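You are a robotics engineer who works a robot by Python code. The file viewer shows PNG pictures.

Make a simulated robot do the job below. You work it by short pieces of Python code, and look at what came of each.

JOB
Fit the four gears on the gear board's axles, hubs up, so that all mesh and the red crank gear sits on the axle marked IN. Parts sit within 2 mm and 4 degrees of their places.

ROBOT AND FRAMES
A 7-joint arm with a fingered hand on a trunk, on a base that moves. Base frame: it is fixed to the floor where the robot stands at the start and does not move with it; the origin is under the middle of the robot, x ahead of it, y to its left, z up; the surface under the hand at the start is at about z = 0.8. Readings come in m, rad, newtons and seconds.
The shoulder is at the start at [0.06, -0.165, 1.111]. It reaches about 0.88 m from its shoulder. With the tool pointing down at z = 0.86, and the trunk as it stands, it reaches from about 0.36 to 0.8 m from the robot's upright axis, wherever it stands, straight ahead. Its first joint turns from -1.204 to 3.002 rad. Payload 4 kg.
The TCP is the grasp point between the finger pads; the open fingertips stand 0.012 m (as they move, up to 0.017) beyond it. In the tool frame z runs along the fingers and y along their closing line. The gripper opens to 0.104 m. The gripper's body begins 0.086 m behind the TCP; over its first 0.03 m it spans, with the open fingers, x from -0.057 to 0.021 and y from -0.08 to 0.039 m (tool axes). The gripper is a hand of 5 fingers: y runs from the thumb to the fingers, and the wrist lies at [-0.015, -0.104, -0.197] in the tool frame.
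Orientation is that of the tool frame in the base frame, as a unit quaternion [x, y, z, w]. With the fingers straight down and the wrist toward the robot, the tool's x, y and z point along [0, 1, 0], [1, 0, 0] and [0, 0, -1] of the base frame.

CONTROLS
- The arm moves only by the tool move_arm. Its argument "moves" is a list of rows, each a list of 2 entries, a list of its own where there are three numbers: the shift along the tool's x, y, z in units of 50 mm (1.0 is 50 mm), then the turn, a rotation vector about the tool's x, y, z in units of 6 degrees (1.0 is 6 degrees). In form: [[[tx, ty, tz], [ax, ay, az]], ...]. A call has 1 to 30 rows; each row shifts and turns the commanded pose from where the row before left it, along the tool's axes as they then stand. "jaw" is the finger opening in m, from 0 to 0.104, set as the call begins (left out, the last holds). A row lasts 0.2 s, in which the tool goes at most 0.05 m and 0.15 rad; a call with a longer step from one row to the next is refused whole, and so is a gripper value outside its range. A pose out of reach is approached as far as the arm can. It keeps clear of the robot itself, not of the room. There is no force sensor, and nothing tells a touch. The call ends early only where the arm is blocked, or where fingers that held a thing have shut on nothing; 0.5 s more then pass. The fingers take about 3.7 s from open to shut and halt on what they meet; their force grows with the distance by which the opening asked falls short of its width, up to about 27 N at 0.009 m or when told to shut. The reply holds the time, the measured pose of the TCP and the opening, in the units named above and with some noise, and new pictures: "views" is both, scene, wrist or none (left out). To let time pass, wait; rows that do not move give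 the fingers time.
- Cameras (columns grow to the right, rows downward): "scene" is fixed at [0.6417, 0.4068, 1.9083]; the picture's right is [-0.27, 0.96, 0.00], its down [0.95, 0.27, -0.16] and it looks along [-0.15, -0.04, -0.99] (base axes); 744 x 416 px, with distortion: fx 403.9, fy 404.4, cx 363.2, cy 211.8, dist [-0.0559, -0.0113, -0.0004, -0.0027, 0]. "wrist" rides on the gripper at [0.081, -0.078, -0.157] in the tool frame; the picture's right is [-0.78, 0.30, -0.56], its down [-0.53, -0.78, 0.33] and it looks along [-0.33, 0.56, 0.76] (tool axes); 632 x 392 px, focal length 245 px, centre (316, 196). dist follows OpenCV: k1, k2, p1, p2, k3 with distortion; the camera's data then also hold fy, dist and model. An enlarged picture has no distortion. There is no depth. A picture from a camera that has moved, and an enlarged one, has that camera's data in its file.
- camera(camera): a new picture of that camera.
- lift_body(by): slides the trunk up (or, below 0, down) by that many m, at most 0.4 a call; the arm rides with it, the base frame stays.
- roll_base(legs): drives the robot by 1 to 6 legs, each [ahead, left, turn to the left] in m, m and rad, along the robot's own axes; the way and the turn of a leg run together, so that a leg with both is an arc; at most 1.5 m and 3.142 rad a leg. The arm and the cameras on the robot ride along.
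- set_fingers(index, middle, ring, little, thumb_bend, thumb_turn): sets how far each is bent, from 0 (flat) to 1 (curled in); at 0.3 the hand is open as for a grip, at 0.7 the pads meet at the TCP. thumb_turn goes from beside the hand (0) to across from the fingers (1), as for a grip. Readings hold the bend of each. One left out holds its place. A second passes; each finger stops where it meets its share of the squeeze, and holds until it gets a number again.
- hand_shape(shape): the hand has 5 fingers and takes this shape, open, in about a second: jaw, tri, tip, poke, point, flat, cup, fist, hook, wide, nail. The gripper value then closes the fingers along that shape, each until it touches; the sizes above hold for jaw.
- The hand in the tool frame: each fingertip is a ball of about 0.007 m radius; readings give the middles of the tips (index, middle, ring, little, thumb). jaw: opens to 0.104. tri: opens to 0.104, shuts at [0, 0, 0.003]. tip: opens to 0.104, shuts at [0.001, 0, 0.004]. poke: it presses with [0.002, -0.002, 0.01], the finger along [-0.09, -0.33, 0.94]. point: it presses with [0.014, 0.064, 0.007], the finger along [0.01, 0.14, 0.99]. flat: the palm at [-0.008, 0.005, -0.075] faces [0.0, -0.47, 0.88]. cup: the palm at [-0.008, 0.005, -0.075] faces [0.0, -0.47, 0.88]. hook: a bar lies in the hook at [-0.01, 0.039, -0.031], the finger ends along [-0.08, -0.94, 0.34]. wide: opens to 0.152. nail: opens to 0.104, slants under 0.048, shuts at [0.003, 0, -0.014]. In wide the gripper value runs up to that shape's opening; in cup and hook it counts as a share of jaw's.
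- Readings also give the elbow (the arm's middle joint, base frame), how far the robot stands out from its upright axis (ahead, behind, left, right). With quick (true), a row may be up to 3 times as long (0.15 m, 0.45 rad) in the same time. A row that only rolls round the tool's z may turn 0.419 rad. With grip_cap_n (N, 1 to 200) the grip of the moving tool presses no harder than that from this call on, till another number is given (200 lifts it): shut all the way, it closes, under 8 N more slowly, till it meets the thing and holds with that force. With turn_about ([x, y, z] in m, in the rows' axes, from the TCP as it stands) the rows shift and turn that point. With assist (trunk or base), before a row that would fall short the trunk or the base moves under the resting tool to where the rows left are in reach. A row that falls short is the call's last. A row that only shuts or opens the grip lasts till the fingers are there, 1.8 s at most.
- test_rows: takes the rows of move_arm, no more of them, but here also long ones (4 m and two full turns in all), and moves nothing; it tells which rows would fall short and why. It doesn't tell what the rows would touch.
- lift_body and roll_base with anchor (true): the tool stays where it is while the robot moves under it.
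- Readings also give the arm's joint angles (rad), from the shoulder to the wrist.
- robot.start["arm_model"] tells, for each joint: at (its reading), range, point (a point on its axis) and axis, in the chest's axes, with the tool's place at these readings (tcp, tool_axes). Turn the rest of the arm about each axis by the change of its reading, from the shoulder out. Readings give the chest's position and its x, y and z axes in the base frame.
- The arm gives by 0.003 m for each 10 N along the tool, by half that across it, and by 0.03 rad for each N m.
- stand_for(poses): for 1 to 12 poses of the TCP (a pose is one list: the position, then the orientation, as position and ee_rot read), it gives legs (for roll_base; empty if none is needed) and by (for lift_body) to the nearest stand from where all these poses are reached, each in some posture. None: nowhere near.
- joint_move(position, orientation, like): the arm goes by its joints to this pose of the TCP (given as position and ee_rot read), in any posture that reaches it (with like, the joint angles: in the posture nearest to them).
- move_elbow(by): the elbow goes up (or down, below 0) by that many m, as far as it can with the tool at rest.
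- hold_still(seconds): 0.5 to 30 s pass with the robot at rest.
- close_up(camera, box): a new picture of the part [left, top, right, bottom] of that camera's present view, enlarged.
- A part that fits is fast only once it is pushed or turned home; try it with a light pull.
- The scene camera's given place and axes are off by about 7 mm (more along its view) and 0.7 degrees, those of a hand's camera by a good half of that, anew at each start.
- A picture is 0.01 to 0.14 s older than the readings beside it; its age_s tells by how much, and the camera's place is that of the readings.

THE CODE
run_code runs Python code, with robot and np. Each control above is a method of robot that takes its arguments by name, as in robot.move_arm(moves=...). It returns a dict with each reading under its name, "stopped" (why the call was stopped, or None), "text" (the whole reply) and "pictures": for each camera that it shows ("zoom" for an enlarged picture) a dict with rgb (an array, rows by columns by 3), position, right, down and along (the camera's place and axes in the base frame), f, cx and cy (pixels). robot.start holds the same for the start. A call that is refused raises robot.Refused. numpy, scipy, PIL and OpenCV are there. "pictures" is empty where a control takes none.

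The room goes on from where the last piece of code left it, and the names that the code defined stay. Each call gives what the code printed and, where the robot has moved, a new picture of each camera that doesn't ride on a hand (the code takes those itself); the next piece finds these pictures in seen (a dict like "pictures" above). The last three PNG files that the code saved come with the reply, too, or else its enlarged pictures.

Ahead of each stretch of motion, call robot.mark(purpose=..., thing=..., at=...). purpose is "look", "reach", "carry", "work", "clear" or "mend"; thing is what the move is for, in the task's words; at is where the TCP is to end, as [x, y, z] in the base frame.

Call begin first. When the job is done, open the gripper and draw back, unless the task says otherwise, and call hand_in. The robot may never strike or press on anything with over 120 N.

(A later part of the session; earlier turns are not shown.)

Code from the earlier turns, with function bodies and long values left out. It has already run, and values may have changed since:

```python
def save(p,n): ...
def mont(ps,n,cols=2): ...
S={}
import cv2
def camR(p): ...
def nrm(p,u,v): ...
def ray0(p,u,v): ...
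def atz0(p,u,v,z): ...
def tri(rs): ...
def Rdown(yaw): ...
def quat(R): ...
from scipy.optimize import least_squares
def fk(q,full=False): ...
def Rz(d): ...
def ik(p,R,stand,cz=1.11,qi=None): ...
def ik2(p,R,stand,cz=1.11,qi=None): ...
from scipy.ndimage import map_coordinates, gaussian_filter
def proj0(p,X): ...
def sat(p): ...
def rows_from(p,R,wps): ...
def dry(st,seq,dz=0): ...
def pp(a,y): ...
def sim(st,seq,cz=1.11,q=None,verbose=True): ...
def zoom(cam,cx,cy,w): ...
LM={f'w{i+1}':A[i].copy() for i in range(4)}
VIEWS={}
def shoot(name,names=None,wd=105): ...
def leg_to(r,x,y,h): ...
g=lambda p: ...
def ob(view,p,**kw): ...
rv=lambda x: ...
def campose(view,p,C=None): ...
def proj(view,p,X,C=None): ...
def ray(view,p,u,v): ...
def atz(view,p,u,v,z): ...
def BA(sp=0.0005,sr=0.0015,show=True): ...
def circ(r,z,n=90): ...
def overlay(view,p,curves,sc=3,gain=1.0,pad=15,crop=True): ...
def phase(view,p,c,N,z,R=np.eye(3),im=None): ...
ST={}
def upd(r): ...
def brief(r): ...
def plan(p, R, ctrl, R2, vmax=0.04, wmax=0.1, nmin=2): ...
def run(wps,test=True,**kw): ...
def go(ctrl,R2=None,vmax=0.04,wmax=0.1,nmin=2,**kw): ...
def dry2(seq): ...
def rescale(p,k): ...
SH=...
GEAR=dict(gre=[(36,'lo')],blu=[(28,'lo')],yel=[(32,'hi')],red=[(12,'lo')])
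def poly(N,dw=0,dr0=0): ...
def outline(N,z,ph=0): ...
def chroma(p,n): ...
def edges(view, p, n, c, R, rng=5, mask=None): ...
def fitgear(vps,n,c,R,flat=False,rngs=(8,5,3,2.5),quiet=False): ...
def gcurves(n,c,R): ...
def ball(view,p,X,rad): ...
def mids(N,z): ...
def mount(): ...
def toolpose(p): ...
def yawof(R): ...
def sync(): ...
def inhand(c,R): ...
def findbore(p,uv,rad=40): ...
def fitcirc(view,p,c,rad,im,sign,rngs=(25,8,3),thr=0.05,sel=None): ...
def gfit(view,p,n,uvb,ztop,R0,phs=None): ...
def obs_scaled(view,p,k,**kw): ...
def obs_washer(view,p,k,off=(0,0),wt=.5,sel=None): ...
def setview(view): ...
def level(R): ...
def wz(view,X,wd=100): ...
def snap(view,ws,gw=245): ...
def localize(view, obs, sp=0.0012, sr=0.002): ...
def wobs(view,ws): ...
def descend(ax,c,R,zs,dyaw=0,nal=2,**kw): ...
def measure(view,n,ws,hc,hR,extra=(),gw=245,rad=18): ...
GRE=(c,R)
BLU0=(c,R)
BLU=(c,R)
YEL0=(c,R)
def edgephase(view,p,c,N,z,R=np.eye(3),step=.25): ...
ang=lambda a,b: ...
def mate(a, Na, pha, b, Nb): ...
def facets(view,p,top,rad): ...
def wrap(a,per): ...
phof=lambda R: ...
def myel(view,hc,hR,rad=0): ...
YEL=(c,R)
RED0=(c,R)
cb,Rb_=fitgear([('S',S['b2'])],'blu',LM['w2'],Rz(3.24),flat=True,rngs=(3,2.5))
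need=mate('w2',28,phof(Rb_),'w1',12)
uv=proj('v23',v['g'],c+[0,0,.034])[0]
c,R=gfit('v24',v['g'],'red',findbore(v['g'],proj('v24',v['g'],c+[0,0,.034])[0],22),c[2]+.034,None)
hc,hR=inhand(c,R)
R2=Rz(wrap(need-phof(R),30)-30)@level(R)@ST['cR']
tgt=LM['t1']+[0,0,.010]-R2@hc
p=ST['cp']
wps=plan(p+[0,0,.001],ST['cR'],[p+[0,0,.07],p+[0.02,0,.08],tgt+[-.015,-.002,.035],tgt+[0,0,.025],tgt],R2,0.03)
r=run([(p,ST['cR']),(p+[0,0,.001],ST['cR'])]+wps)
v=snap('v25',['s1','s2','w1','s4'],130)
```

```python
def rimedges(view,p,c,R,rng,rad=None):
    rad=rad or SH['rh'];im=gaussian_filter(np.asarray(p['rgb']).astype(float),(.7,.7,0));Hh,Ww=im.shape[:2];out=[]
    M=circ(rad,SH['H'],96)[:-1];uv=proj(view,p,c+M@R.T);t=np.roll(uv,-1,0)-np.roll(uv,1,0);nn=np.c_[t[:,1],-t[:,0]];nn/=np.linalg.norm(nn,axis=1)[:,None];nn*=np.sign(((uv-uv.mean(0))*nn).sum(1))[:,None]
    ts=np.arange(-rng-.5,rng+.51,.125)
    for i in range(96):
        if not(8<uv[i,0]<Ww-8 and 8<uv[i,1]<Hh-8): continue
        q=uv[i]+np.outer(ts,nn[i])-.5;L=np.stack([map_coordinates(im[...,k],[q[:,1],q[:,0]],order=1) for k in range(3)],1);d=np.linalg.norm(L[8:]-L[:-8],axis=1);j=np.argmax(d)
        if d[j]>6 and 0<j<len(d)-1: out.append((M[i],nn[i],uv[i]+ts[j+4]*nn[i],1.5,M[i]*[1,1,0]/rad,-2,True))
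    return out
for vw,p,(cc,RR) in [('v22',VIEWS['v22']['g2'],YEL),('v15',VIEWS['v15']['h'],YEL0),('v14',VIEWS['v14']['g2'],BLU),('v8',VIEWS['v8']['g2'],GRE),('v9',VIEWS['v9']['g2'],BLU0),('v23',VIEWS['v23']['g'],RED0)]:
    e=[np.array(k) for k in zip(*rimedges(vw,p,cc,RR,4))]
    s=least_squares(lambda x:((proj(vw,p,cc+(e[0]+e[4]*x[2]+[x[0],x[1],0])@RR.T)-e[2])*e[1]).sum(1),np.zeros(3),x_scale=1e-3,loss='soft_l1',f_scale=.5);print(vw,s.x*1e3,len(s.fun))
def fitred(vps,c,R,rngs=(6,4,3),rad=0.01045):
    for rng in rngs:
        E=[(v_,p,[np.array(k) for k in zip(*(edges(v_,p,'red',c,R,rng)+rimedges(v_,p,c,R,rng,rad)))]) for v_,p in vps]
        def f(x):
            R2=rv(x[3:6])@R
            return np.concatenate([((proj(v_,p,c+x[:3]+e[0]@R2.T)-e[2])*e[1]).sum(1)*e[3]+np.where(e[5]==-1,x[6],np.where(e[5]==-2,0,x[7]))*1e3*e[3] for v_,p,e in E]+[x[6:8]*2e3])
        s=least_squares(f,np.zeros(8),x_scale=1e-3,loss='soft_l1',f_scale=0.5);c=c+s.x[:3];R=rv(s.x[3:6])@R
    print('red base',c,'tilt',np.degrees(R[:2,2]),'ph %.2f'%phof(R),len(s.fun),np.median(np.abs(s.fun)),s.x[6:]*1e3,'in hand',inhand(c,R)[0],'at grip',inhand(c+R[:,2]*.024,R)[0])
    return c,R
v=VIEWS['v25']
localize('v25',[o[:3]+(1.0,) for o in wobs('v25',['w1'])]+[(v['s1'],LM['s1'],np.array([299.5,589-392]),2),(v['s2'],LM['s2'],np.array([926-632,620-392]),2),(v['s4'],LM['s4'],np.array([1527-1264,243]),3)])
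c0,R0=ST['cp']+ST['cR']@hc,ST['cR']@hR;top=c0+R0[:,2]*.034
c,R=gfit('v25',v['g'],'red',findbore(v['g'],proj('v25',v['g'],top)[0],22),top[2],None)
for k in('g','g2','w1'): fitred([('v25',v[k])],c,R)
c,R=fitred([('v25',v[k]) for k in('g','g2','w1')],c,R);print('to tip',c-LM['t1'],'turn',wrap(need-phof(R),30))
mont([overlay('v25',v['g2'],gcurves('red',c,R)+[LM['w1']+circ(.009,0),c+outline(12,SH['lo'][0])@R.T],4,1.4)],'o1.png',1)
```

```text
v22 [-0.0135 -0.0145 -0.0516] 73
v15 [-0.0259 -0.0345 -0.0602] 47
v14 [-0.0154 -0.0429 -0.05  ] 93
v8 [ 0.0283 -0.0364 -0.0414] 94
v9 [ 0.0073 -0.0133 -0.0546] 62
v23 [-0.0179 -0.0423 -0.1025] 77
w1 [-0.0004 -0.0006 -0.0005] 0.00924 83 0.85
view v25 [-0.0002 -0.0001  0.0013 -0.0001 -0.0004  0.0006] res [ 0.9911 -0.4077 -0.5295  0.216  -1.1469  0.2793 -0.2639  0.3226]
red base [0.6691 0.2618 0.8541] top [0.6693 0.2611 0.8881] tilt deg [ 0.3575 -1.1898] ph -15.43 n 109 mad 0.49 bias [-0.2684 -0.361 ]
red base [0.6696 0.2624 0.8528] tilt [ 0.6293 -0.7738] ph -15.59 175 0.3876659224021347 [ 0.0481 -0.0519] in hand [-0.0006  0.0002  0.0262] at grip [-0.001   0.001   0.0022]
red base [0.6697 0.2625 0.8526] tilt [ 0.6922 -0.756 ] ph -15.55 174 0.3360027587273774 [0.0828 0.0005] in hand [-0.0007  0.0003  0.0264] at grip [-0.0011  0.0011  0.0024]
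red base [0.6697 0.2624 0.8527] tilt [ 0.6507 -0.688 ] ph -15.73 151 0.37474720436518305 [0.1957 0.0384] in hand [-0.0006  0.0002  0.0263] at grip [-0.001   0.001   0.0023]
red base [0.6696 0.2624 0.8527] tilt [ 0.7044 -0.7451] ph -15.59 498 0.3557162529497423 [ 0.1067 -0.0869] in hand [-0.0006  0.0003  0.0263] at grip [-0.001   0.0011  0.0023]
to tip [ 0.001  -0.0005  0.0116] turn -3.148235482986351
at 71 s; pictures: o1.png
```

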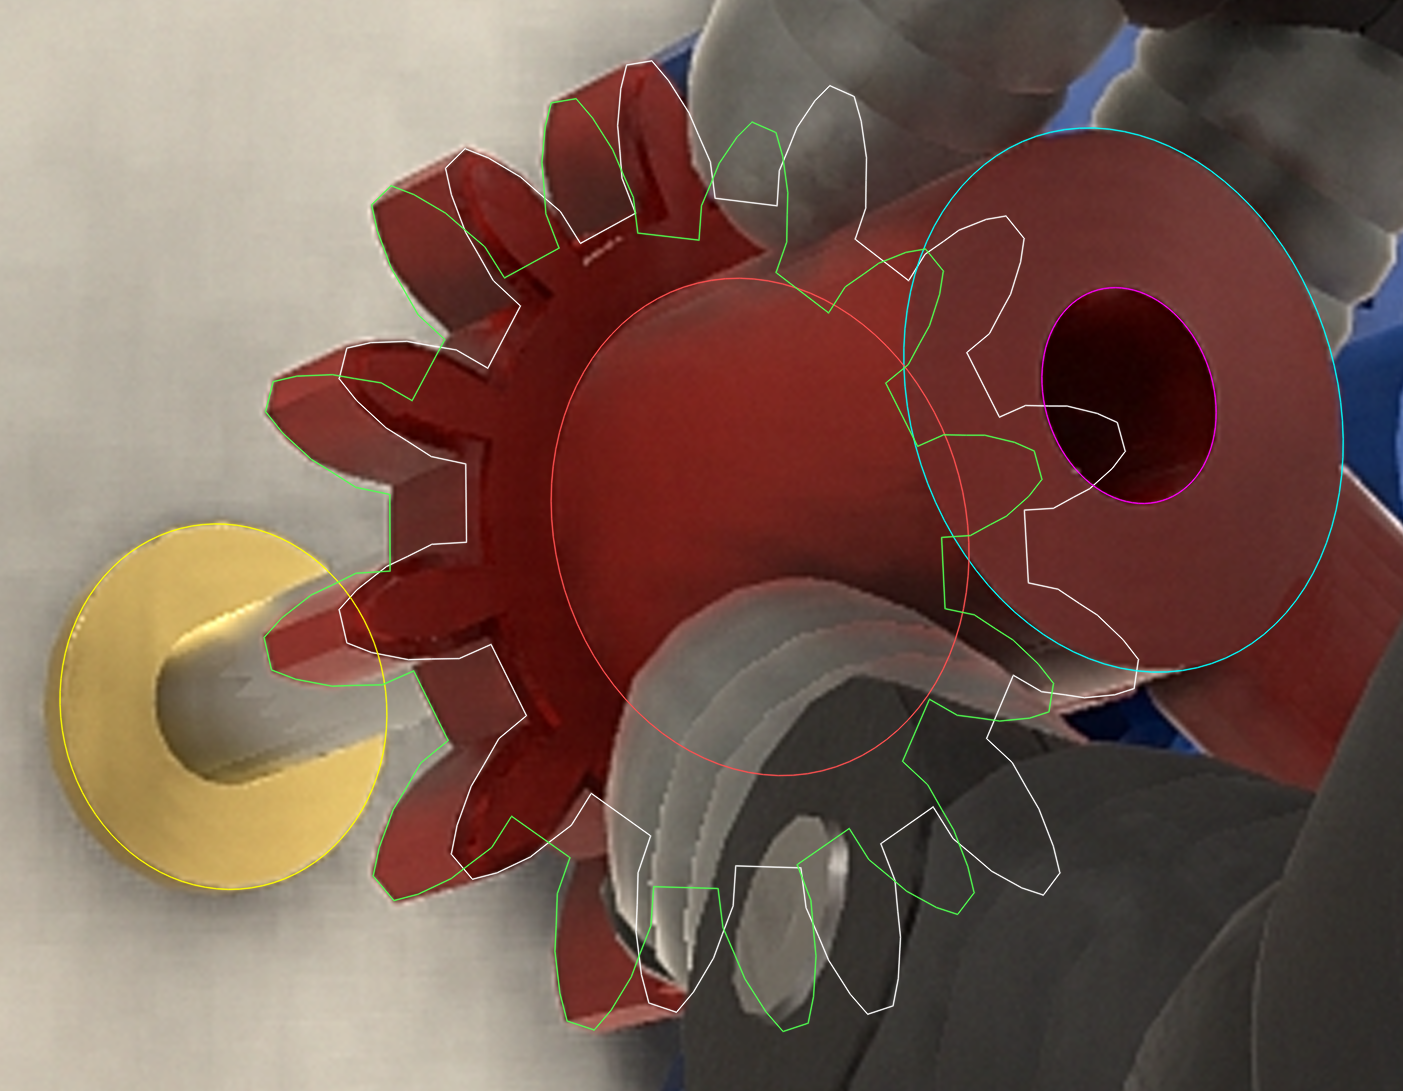

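View /workdir/runs/start0/o1.png

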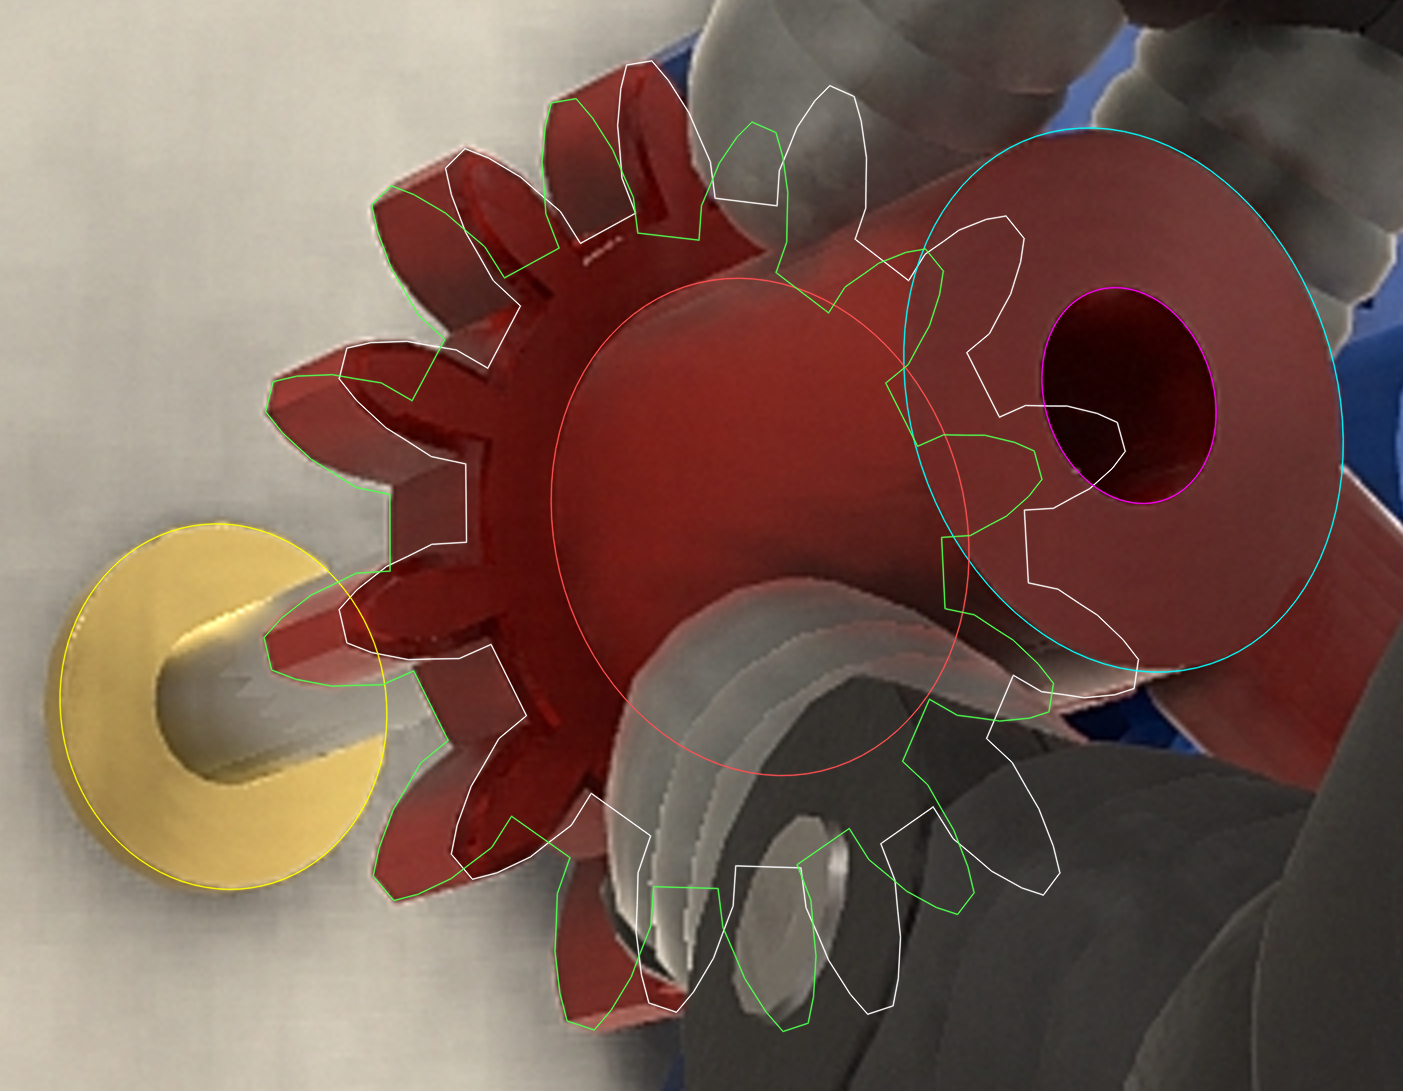

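```python
def rect(view,p,X,half,res=1e-4):
    a=np.arange(-half,half+res/2,res);xx,yy=np.meshgrid(a,a);uv=proj(view,p,X+np.c_[xx.ravel(),yy.ravel(),0*xx.ravel()])-.5
    return map_coordinates(g(p),[uv[:,1],uv[:,0]],order=1,mode='nearest').reshape(xx.shape).astype(np.float32)
def sobs(view,ks,ref='v25'):
    o=[]
    for k in ks:
        T=rect(ref,VIEWS[ref][k],LM[k],.013);I=rect(view,VIEWS[view][k],LM[k],.017);m=cv2.matchTemplate(I,T,cv2.TM_CCOEFF_NORMED);j,i=np.unravel_index(m.argmax(),m.shape)
        d=np.array([i-40,j-40,0])*1e-4;print(k,d,m.max());o.append((VIEWS[view][k],LM[k],proj(view,VIEWS[view][k],LM[k]+d)[0],1.0))
    return o
def mred(view,hc,hR,rad=22):
    v=snap(view,['s1','s2'],130);save(v['full'],'w.png');localize(view,sobs(view,['s1','s2']))
    c0,R0=ST['cp']+ST['cR']@hc,ST['cR']@hR;top=c0+R0[:,2]*.034;uv=proj(view,v['g'],top)[0]
    c,R=gfit(view,v['g'],'red',findbore(v['g'],uv,rad) if rad else uv,top[2],None)
    c,R=fitred([(view,v[k]) for k in('g','g2')],c,R);dy=wrap(need-phof(R),30);print('rel seat',c-LM['w1'],'top',c+R[:,2]*.024-LM['w1'],'turn',dy)
    mont([overlay(view,v['g'],gcurves('red',c,R)+[LM['w1']+circ(.009,0)],2,1.4,crop=False)],'o1.png',1)
    return c,R,dy
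hc,hR=inhand(c,R)
r=descend('1',c,R,[.038,.034,.0322],dyaw=-3.1)
c,R,dy=mred('v26',hc,hR)
assert np.linalg.norm((c-LM['t1'])[:2])<0.0013
hc,hR=inhand(c,R)
r=descend('1',c,R,[.0305,.028,.025,.021,.0165,.0125,.0105],dyaw=dy);print(r['fingertips'])
c,R,dy=mred('v27',hc,hR)
```

```text
t 72.1 pos [0.6679, 0.2596, 0.869] yaw 91.85 z [ 0.0155  0.0302 -0.9994] open 0.0163 stopped None q [1.782, 1.918, -1.944, 2.498, -2.417, 1.349, -1.805] chest [0.5826, -0.2437, 1.1122] {"joints allow a turn about the tool's z of": [5.236, -0.698]}
  rows 3 cmd [0.6676 0.2617 0.87  ] err [ 0.0003 -0.0021 -0.001 ] [-0.0034  0.0014 -0.0044]
s1 [-0.0018 -0.0011  0.    ] 0.9803992
s2 [-0.0015 -0.0017  0.    ] 0.99023557
view v26 [ 0.0014  0.0009  0.0008  0.0006 -0.0009  0.0007] res [ 0.2367  0.0862 -0.1339 -0.1374]
red base [0.6677 0.2624 0.8429] top [0.6675 0.2624 0.8769] tilt deg [-0.2347 -0.0605] ph 11.35 n 107 mad 0.42 bias [-0.1812 -0.2405]
red base [0.6681 0.2628 0.8419] tilt [0.0441 0.1968] ph 11.30 360 0.40324668109158446 [ 0.066  -0.0593] in hand [-0.0006  0.0003  0.0263] at grip [-0.001   0.001   0.0023]
rel seat [-0.0006 -0.0001  0.0304] top [-0.0005 -0.      0.0544] turn -0.0355793729897762
t 73.9 pos [0.6696, 0.2601, 0.8487] yaw 91.85 z [ 0.0155  0.0302 -0.9994] open 0.0164 stopped None q [1.744, 1.908, -2.002, 2.48, -2.492, 1.295, -1.758] chest [0.5824, -0.2438, 1.1122] {"joints allow a turn about the tool's z of": [5.236, -0.698]}
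  rows 7 cmd [0.6676 0.2618 0.8482] err [ 0.002  -0.0017  0.0005] [-0.0033  0.002  -0.0019]
[[0.0083, 0.013, 0.0029], [-0.0092, 0.0139, 0.0041], [-0.0266, -0.0044, -0.0652], [-0.0372, -0.0061, -0.071], [0.0003, -0.0137, 0.0027]]
s1 [-0.0012  0.0015  0.    ] 0.9754258
s2 [-0.0014  0.0021  0.    ] 0.9858305
view v27 [ 0.0012 -0.0013 -0.0006 -0.0009 -0.0006 -0.0006] res [-0.0048  0.0289  0.0236  0.1529]
red base [0.6682 0.2625 0.8231] top [0.6687 0.2625 0.8571] tilt deg [0.848  0.0344] ph 12.30 n 107 mad 0.37 bias [-0.0752 -0.2422]
red base [0.6686 0.2629 0.822 ] tilt [1.1188 0.3332] ph 12.28 350 0.3336195761987354 [0.1371 0.013 ] in hand [-0.0003  0.0002  0.0263] at grip [-0.0012  0.0011  0.0024]
rel seat [-0.     -0.      0.0105] top [0.0004 0.0001 0.0345] turn -1.0174953253878165
at 74 s; pictures: scene, w.png, o1.png
```

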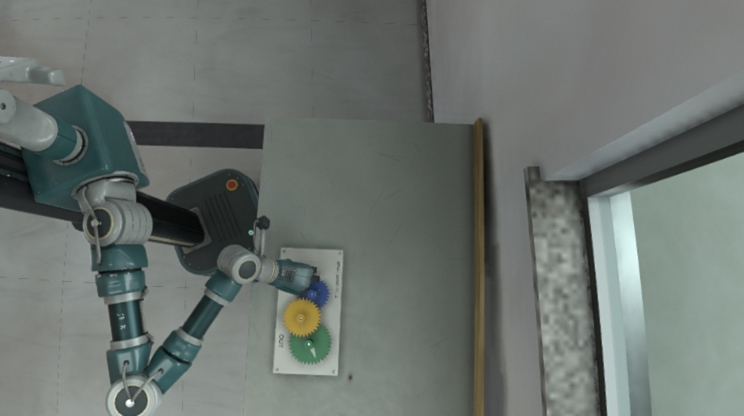

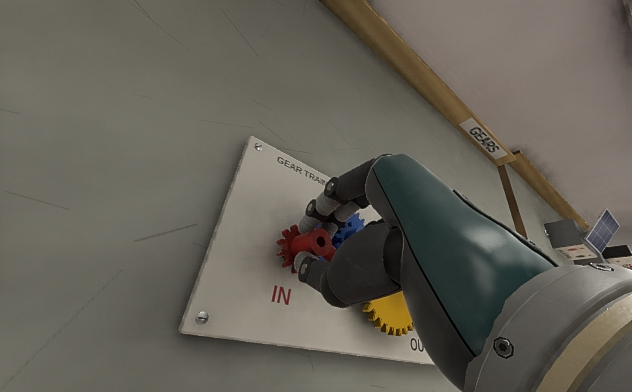

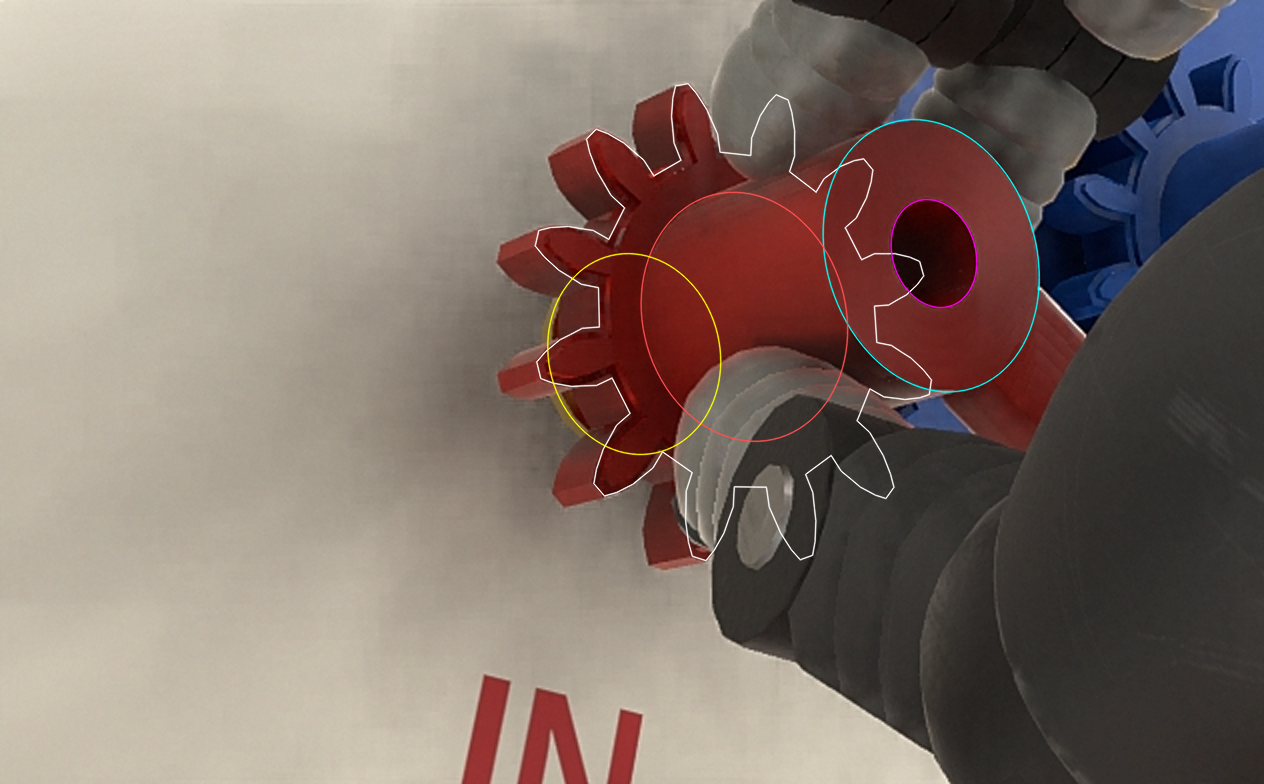

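```python
hc,hR=inhand(c,R);p=ST['cp'];Rc=ST['cR']
robot.mark(purpose='work',thing='red crank gear into mesh',at=(p+[-.0004,0,-.0102]).tolist())
r=run([(p+[-.0004,-.0001,-d],Rc) for d in(.0012,.003,.0055,.008,.0102)]);print(r['fingertips'])
c,R,dy=mred('v28',hc,hR,0)
```

```text
t 75.1 pos [0.668, 0.2603, 0.8387] yaw 91.96 z [ 0.0154  0.0343 -0.9993] open 0.0166 stopped None q [1.726, 1.895, -2.032, 2.475, -2.534, 1.276, -1.724] chest [0.5825, -0.2438, 1.1123] {"joints allow a turn about the tool's z of": [5.236, -0.873]}
  rows 5 cmd [0.6675 0.2618 0.8381] err [ 0.0005 -0.0015  0.0006] [ 0.003   0.0014 -0.0017]
[[0.0083, 0.013, 0.0029], [-0.0092, 0.0139, 0.0041], [-0.0266, -0.0044, -0.0652], [-0.0372, -0.0061, -0.071], [0.0003, -0.0137, 0.0027]]
s1 [-0.0001  0.      0.    ] 0.9711011
s2 [0.0001 0.0003 0.    ] 0.9808965
view v28 [ 0.0001  0.     -0.0002 -0.0004 -0.0001  0.0012] res [ 0.2021  0.0459 -0.3031 -0.0557]
red base [0.6682 0.2621 0.8131] top [0.668  0.2619 0.8471] tilt deg [-0.3443 -0.2587] ph 12.45 n 95 mad 0.46 bias [-0.2631 -0.0574]
red base [0.6686 0.2625 0.8121] tilt [-0.0845 -0.0296] ph 12.40 337 0.4171838840003178 [-0.051   0.1538] in hand [-0.0008  0.0003  0.0261] at grip [-0.0013  0.0011  0.0021]
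rel seat [-0.     -0.0005  0.0006] top [-0.     -0.0005  0.0246] turn -1.136639049402099
at 75 s; pictures: scene, w.png, o1.png
```

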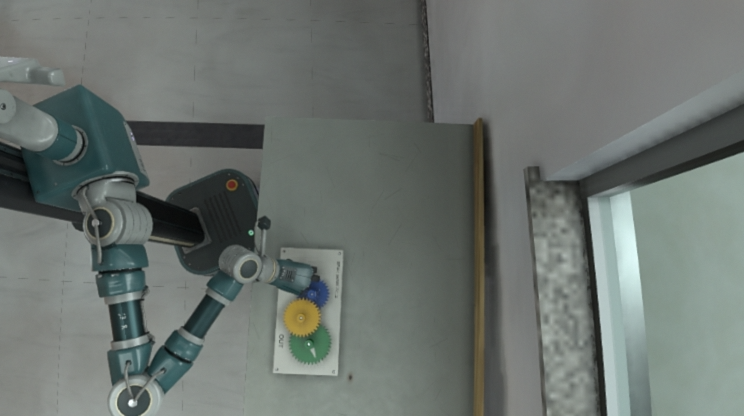

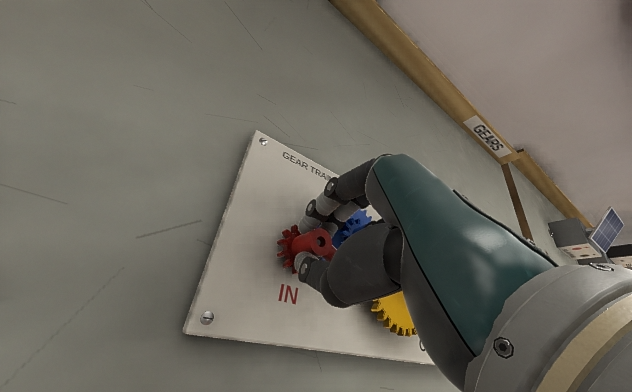

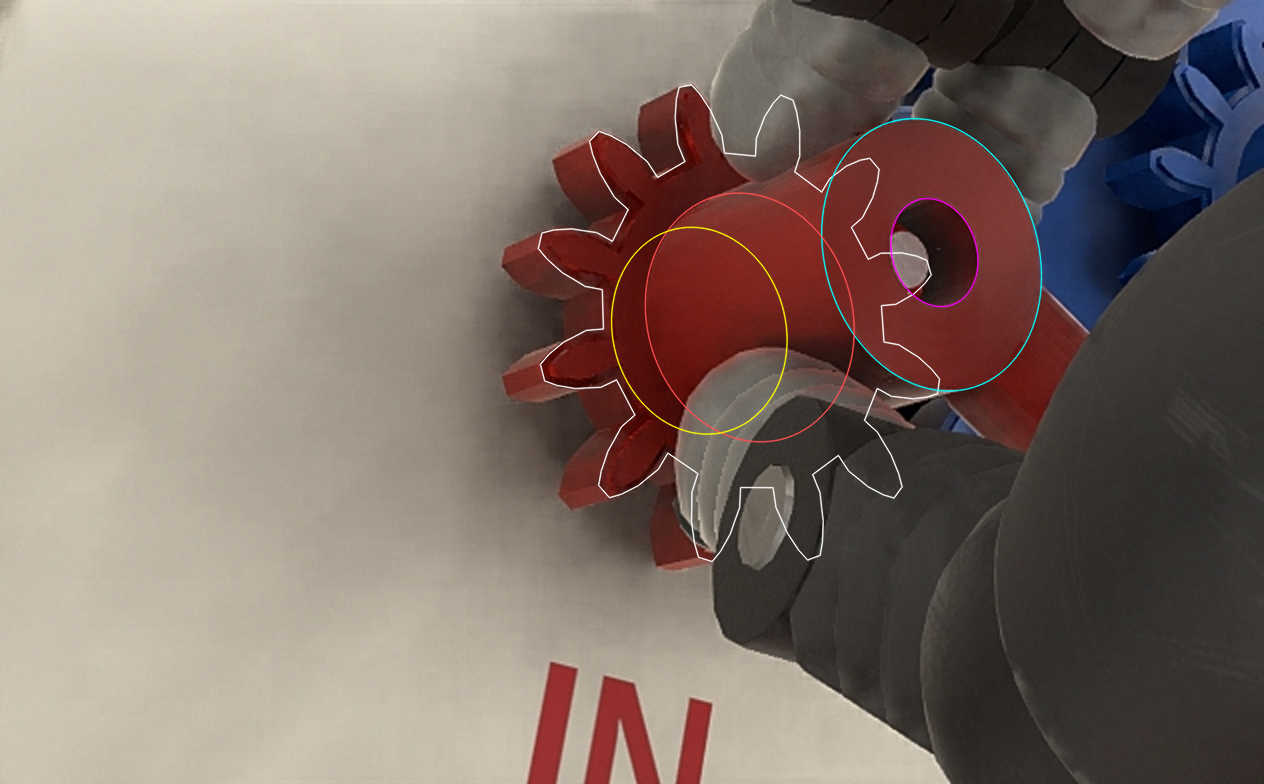

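```python
tgt=np.array([0.52,0.24,0.97])
robot.mark(purpose='clear',thing='red crank gear',at=tgt.tolist())
r=robot.move_arm(moves=[[[0,0,0],[0,0,0]]],jaw=0.04);upd(r);brief(r)
hc,hR=inhand(c,R)
c,R,dy=mred('v29',hc+[0,0,.0005],hR,0);RED=(c,R)
assert r['opening']>0.035 and abs(c[2]-LM['w1'][2])<0.0015
p=ST['cp']
r=go([p+[0,0,.07],p+[0,0,.11],p+[-.02,0,.125],tgt],Rdown(102),vmax=0.035)
S['f0']=zoom('scene',310,312,230);S['f1']=zoom('scene',308,289,110);S['f2']=zoom('scene',308,333,125)
v=snap('v30',[]);v['all']=wz('v30',LM['w2'],200)
mont([S['f0'],S['f1'],S['f2'],v['all']],'o2.png')
for n,k,sp in [('red','w1','f1'),('blu','w2','f1'),('yel','w3','f2'),('gre','w4','f2')]:
    N,lv=GEAR[n][0];ph=phase('S',S[sp],LM[k],N,np.mean(SH[lv]),im=chroma(S[sp],n).clip(0,.5))
    cc,RR=fitgear([('S',S[sp])],n,LM[k],Rz(np.degrees(ph)),flat=True,rngs=(3,2.5),quiet=True)
    uv=proj('S',S[sp],cc)[0];print(n,'xy off mm',(atz('S',S[sp],*uv,LM[k][2])-LM[k])[:2]*1e3,'ph',phof(RR))
```

```text
t 76.8 pos [0.6679, 0.2594, 0.8378] yaw 91.96 z [ 0.0155  0.0303 -0.9994] open 0.0391 stopped None q [1.724, 1.895, -2.033, 2.473, -2.534, 1.274, -1.724] chest [0.5826, -0.2437, 1.1122] {"joints allow a turn about the tool's z of": [5.236, -0.873]}
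s1 [-0.0011 -0.0003  0.    ] 0.96735716
s2 [-0.0007 -0.0006  0.    ] 0.97964746
view v29 [ 0.0009  0.0002  0.0005 -0.0001 -0.0006  0.0015] res [ 0.2945  0.1118 -0.3357 -0.1492]
red base [0.6683 0.2622 0.8128] top [0.6682 0.2621 0.8468] tilt deg [-0.1194 -0.0159] ph 12.38 n 109 mad 0.40 bias [-0.1677 -0.0451]
red base [0.6686 0.2625 0.8121] tilt [0.006  0.0887] ph 12.47 349 0.4203507973478411 [0.0103 0.1296] in hand [-0.0008  0.0006  0.025 ] at grip [-0.0013  0.0014  0.001 ]
rel seat [ 0.     -0.0004  0.0006] top [ 0.     -0.0004  0.0246] turn -1.2078307827527386
t 79.2 pos [0.5187, 0.2396, 0.9711] yaw 101.71 z [ 0.0056  0.0046 -1.    ] open 0.0391 stopped None q [1.854, 1.361, -1.637, 2.438, -2.026, 1.649, -1.635] chest [0.5819, -0.2424, 1.1119] {"joints allow a turn about the tool's z of": [5.061, -0.873]}
  rows 10 cmd [0.52 0.24 0.97] err [-0.0013 -0.0004  0.0011] [ 0.0046 -0.0055 -0.0051]
red xy off mm [ 0.0302 -0.4303] ph 12.595917311439571
blu xy off mm [-0.0147 -0.4809] ph 3.2697488260762815
yel xy off mm [-0.1825  0.041 ] ph 0.320873659390691
gre xy off mm [-0.1406  0.1126] ph 2.391876176057524
at 79 s; pictures: scene, w.png, o1.png, o2.png
```

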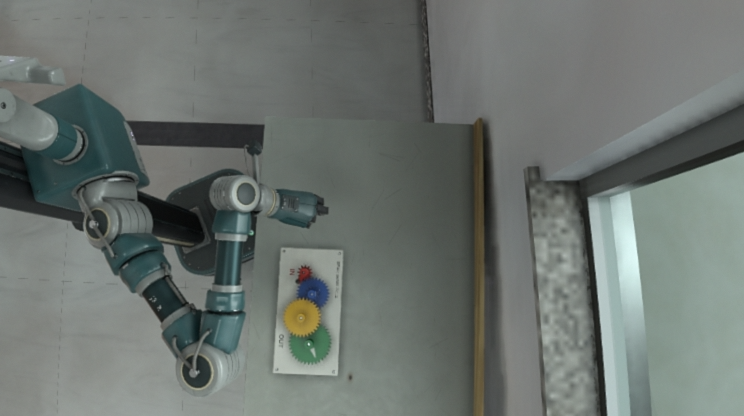

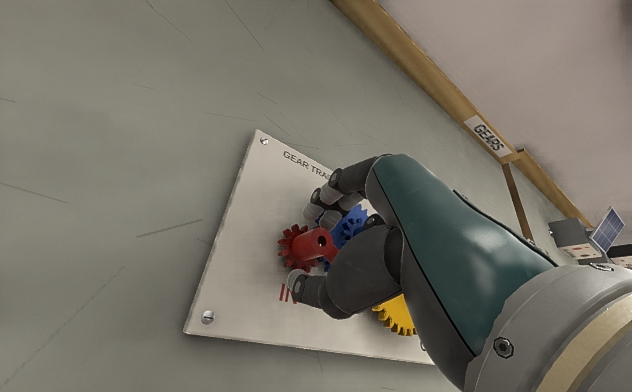

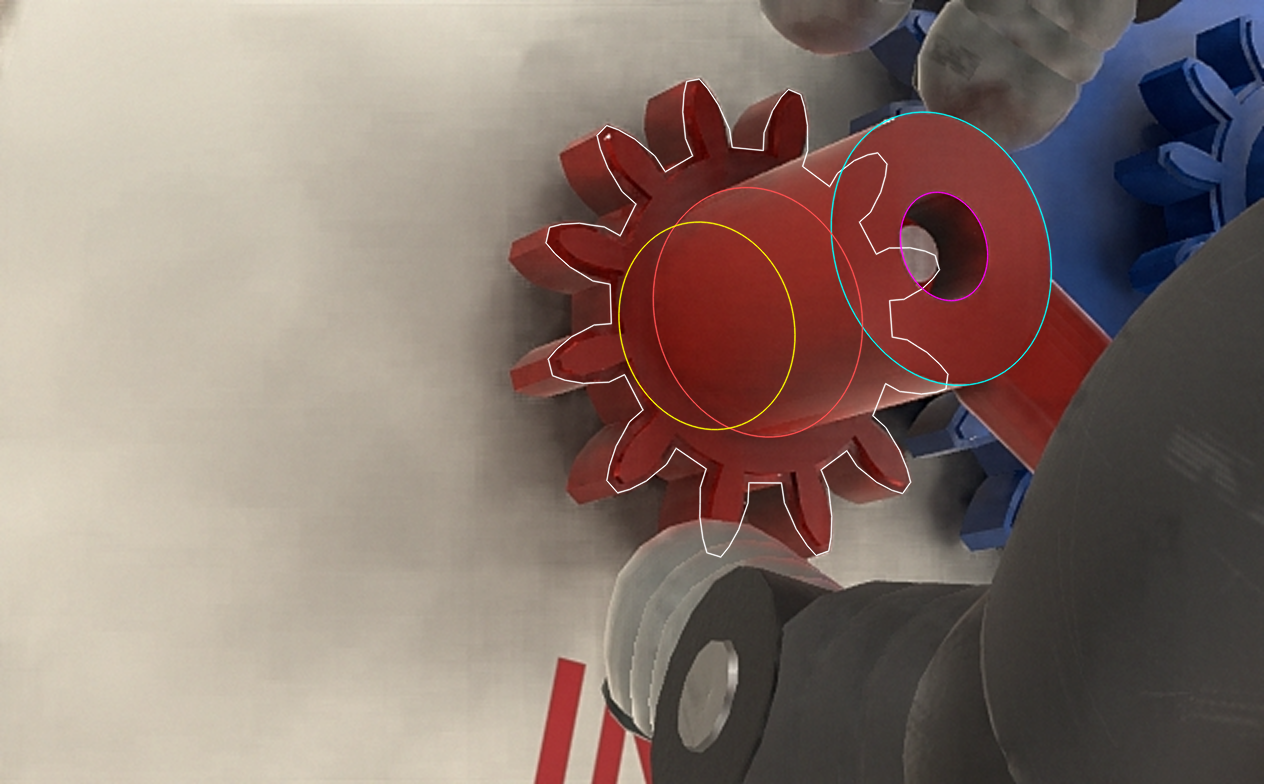

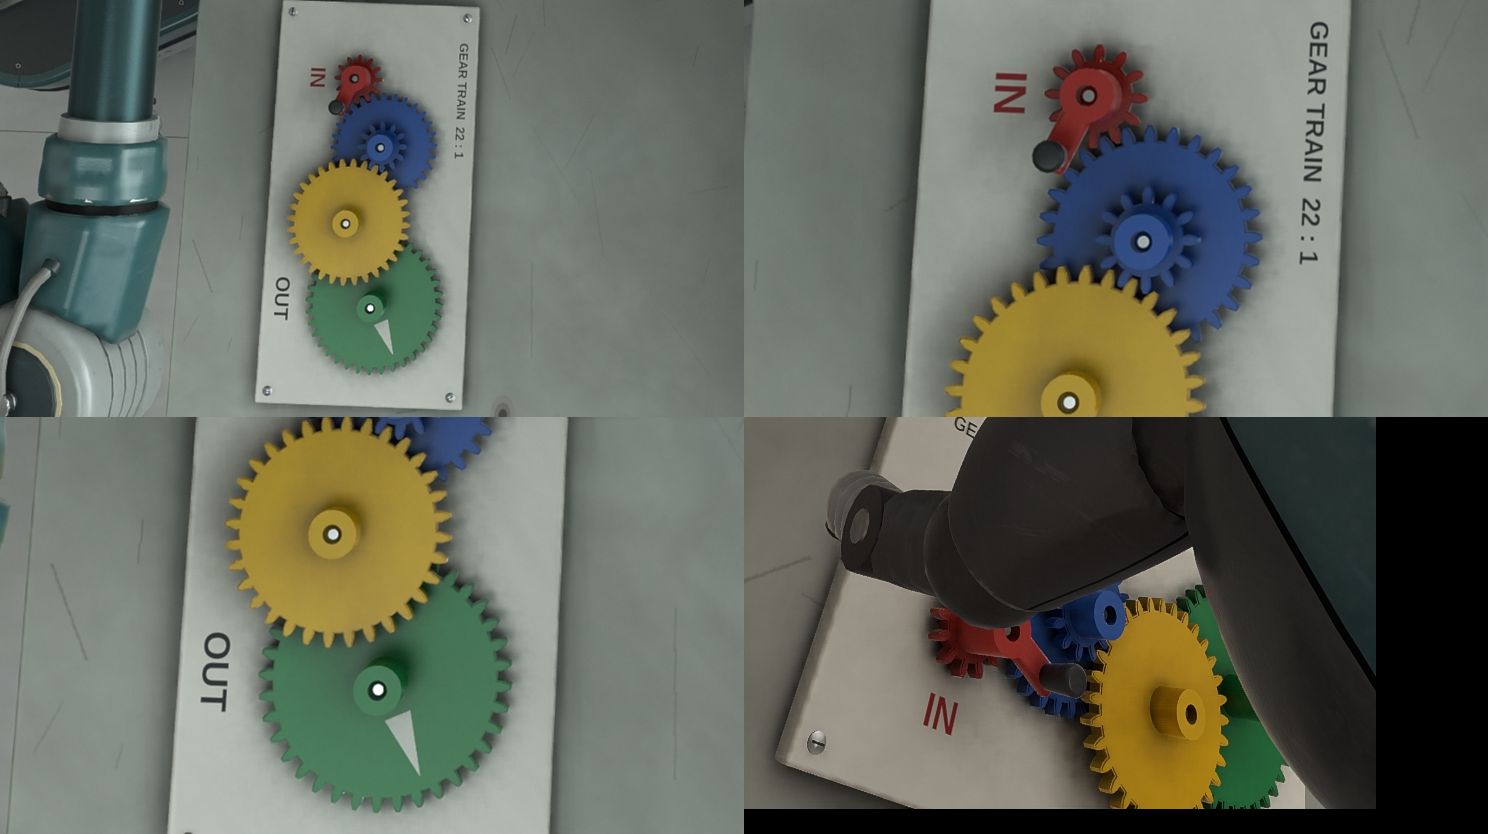

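```python
v=VIEWS['v30']
for k in('s1','s2'): v[k]=wz('v30',LM[k])
localize('v30',sobs('v30',['s1','s2']))
ims=[]
for n,k,sp,ph in [('red','w1','f1',12.5),('blu','w2','f1',3.27),('yel','w3','f2',.3),('gre','w4','f2',2.4)]:
    v[n]=wz('v30',LM[k]+[0,-.02,.01],150)
    cc,RR=fitgear([('S',S[sp]),('v30',v[n])],n,LM[k],Rz(ph),rngs=(4,3,2.5),quiet=True);print(n,'off mm',(cc-LM[k])*1e3,'tilt deg',np.degrees(RR[:2,2]))
    ims.append(overlay('v30',v[n],gcurves(n,cc,RR)[:3],1.3,1.4,crop=False))
mont(ims,'o3.png')
```

```text
s1 [-0.001   0.0002  0.    ] 0.95255107
s2 [-0.0015  0.0004  0.    ] 0.8337201
view v30 [ 0.0011  0.     -0.0005  0.0002 -0.0006 -0.0014] res [-0.2352 -0.3202  0.375   0.5611]
red off mm [-0.0153 -0.7304  0.0247] tilt deg [0.2539 0.5283]
blu off mm [-0.0292 -0.6611  0.0047] tilt deg [0.34   0.1809]
yel off mm [ 0.0993 -0.0057 -0.1371] tilt deg [-0.3567 -0.4668]
gre off mm [ 0.0065  0.0046 -0.3008] tilt deg [-0.2306  0.2103]
at 79 s; pictures: o3.png
```

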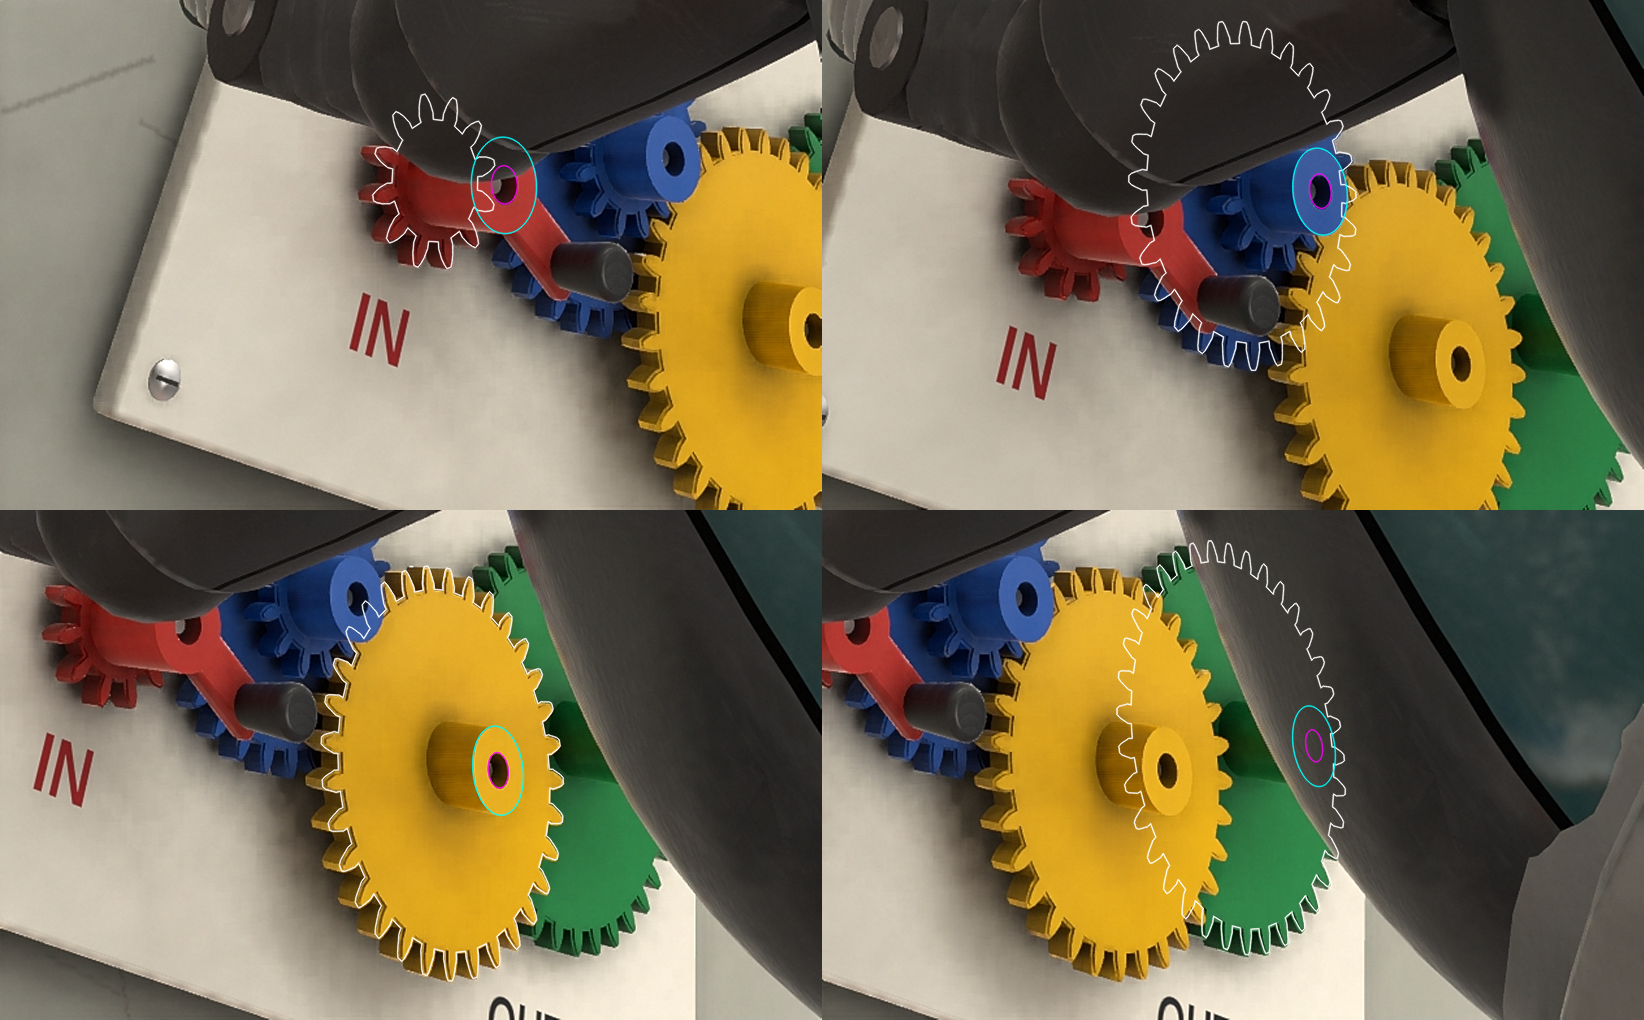

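Request:
hand_in()

```text
Handed in.
```

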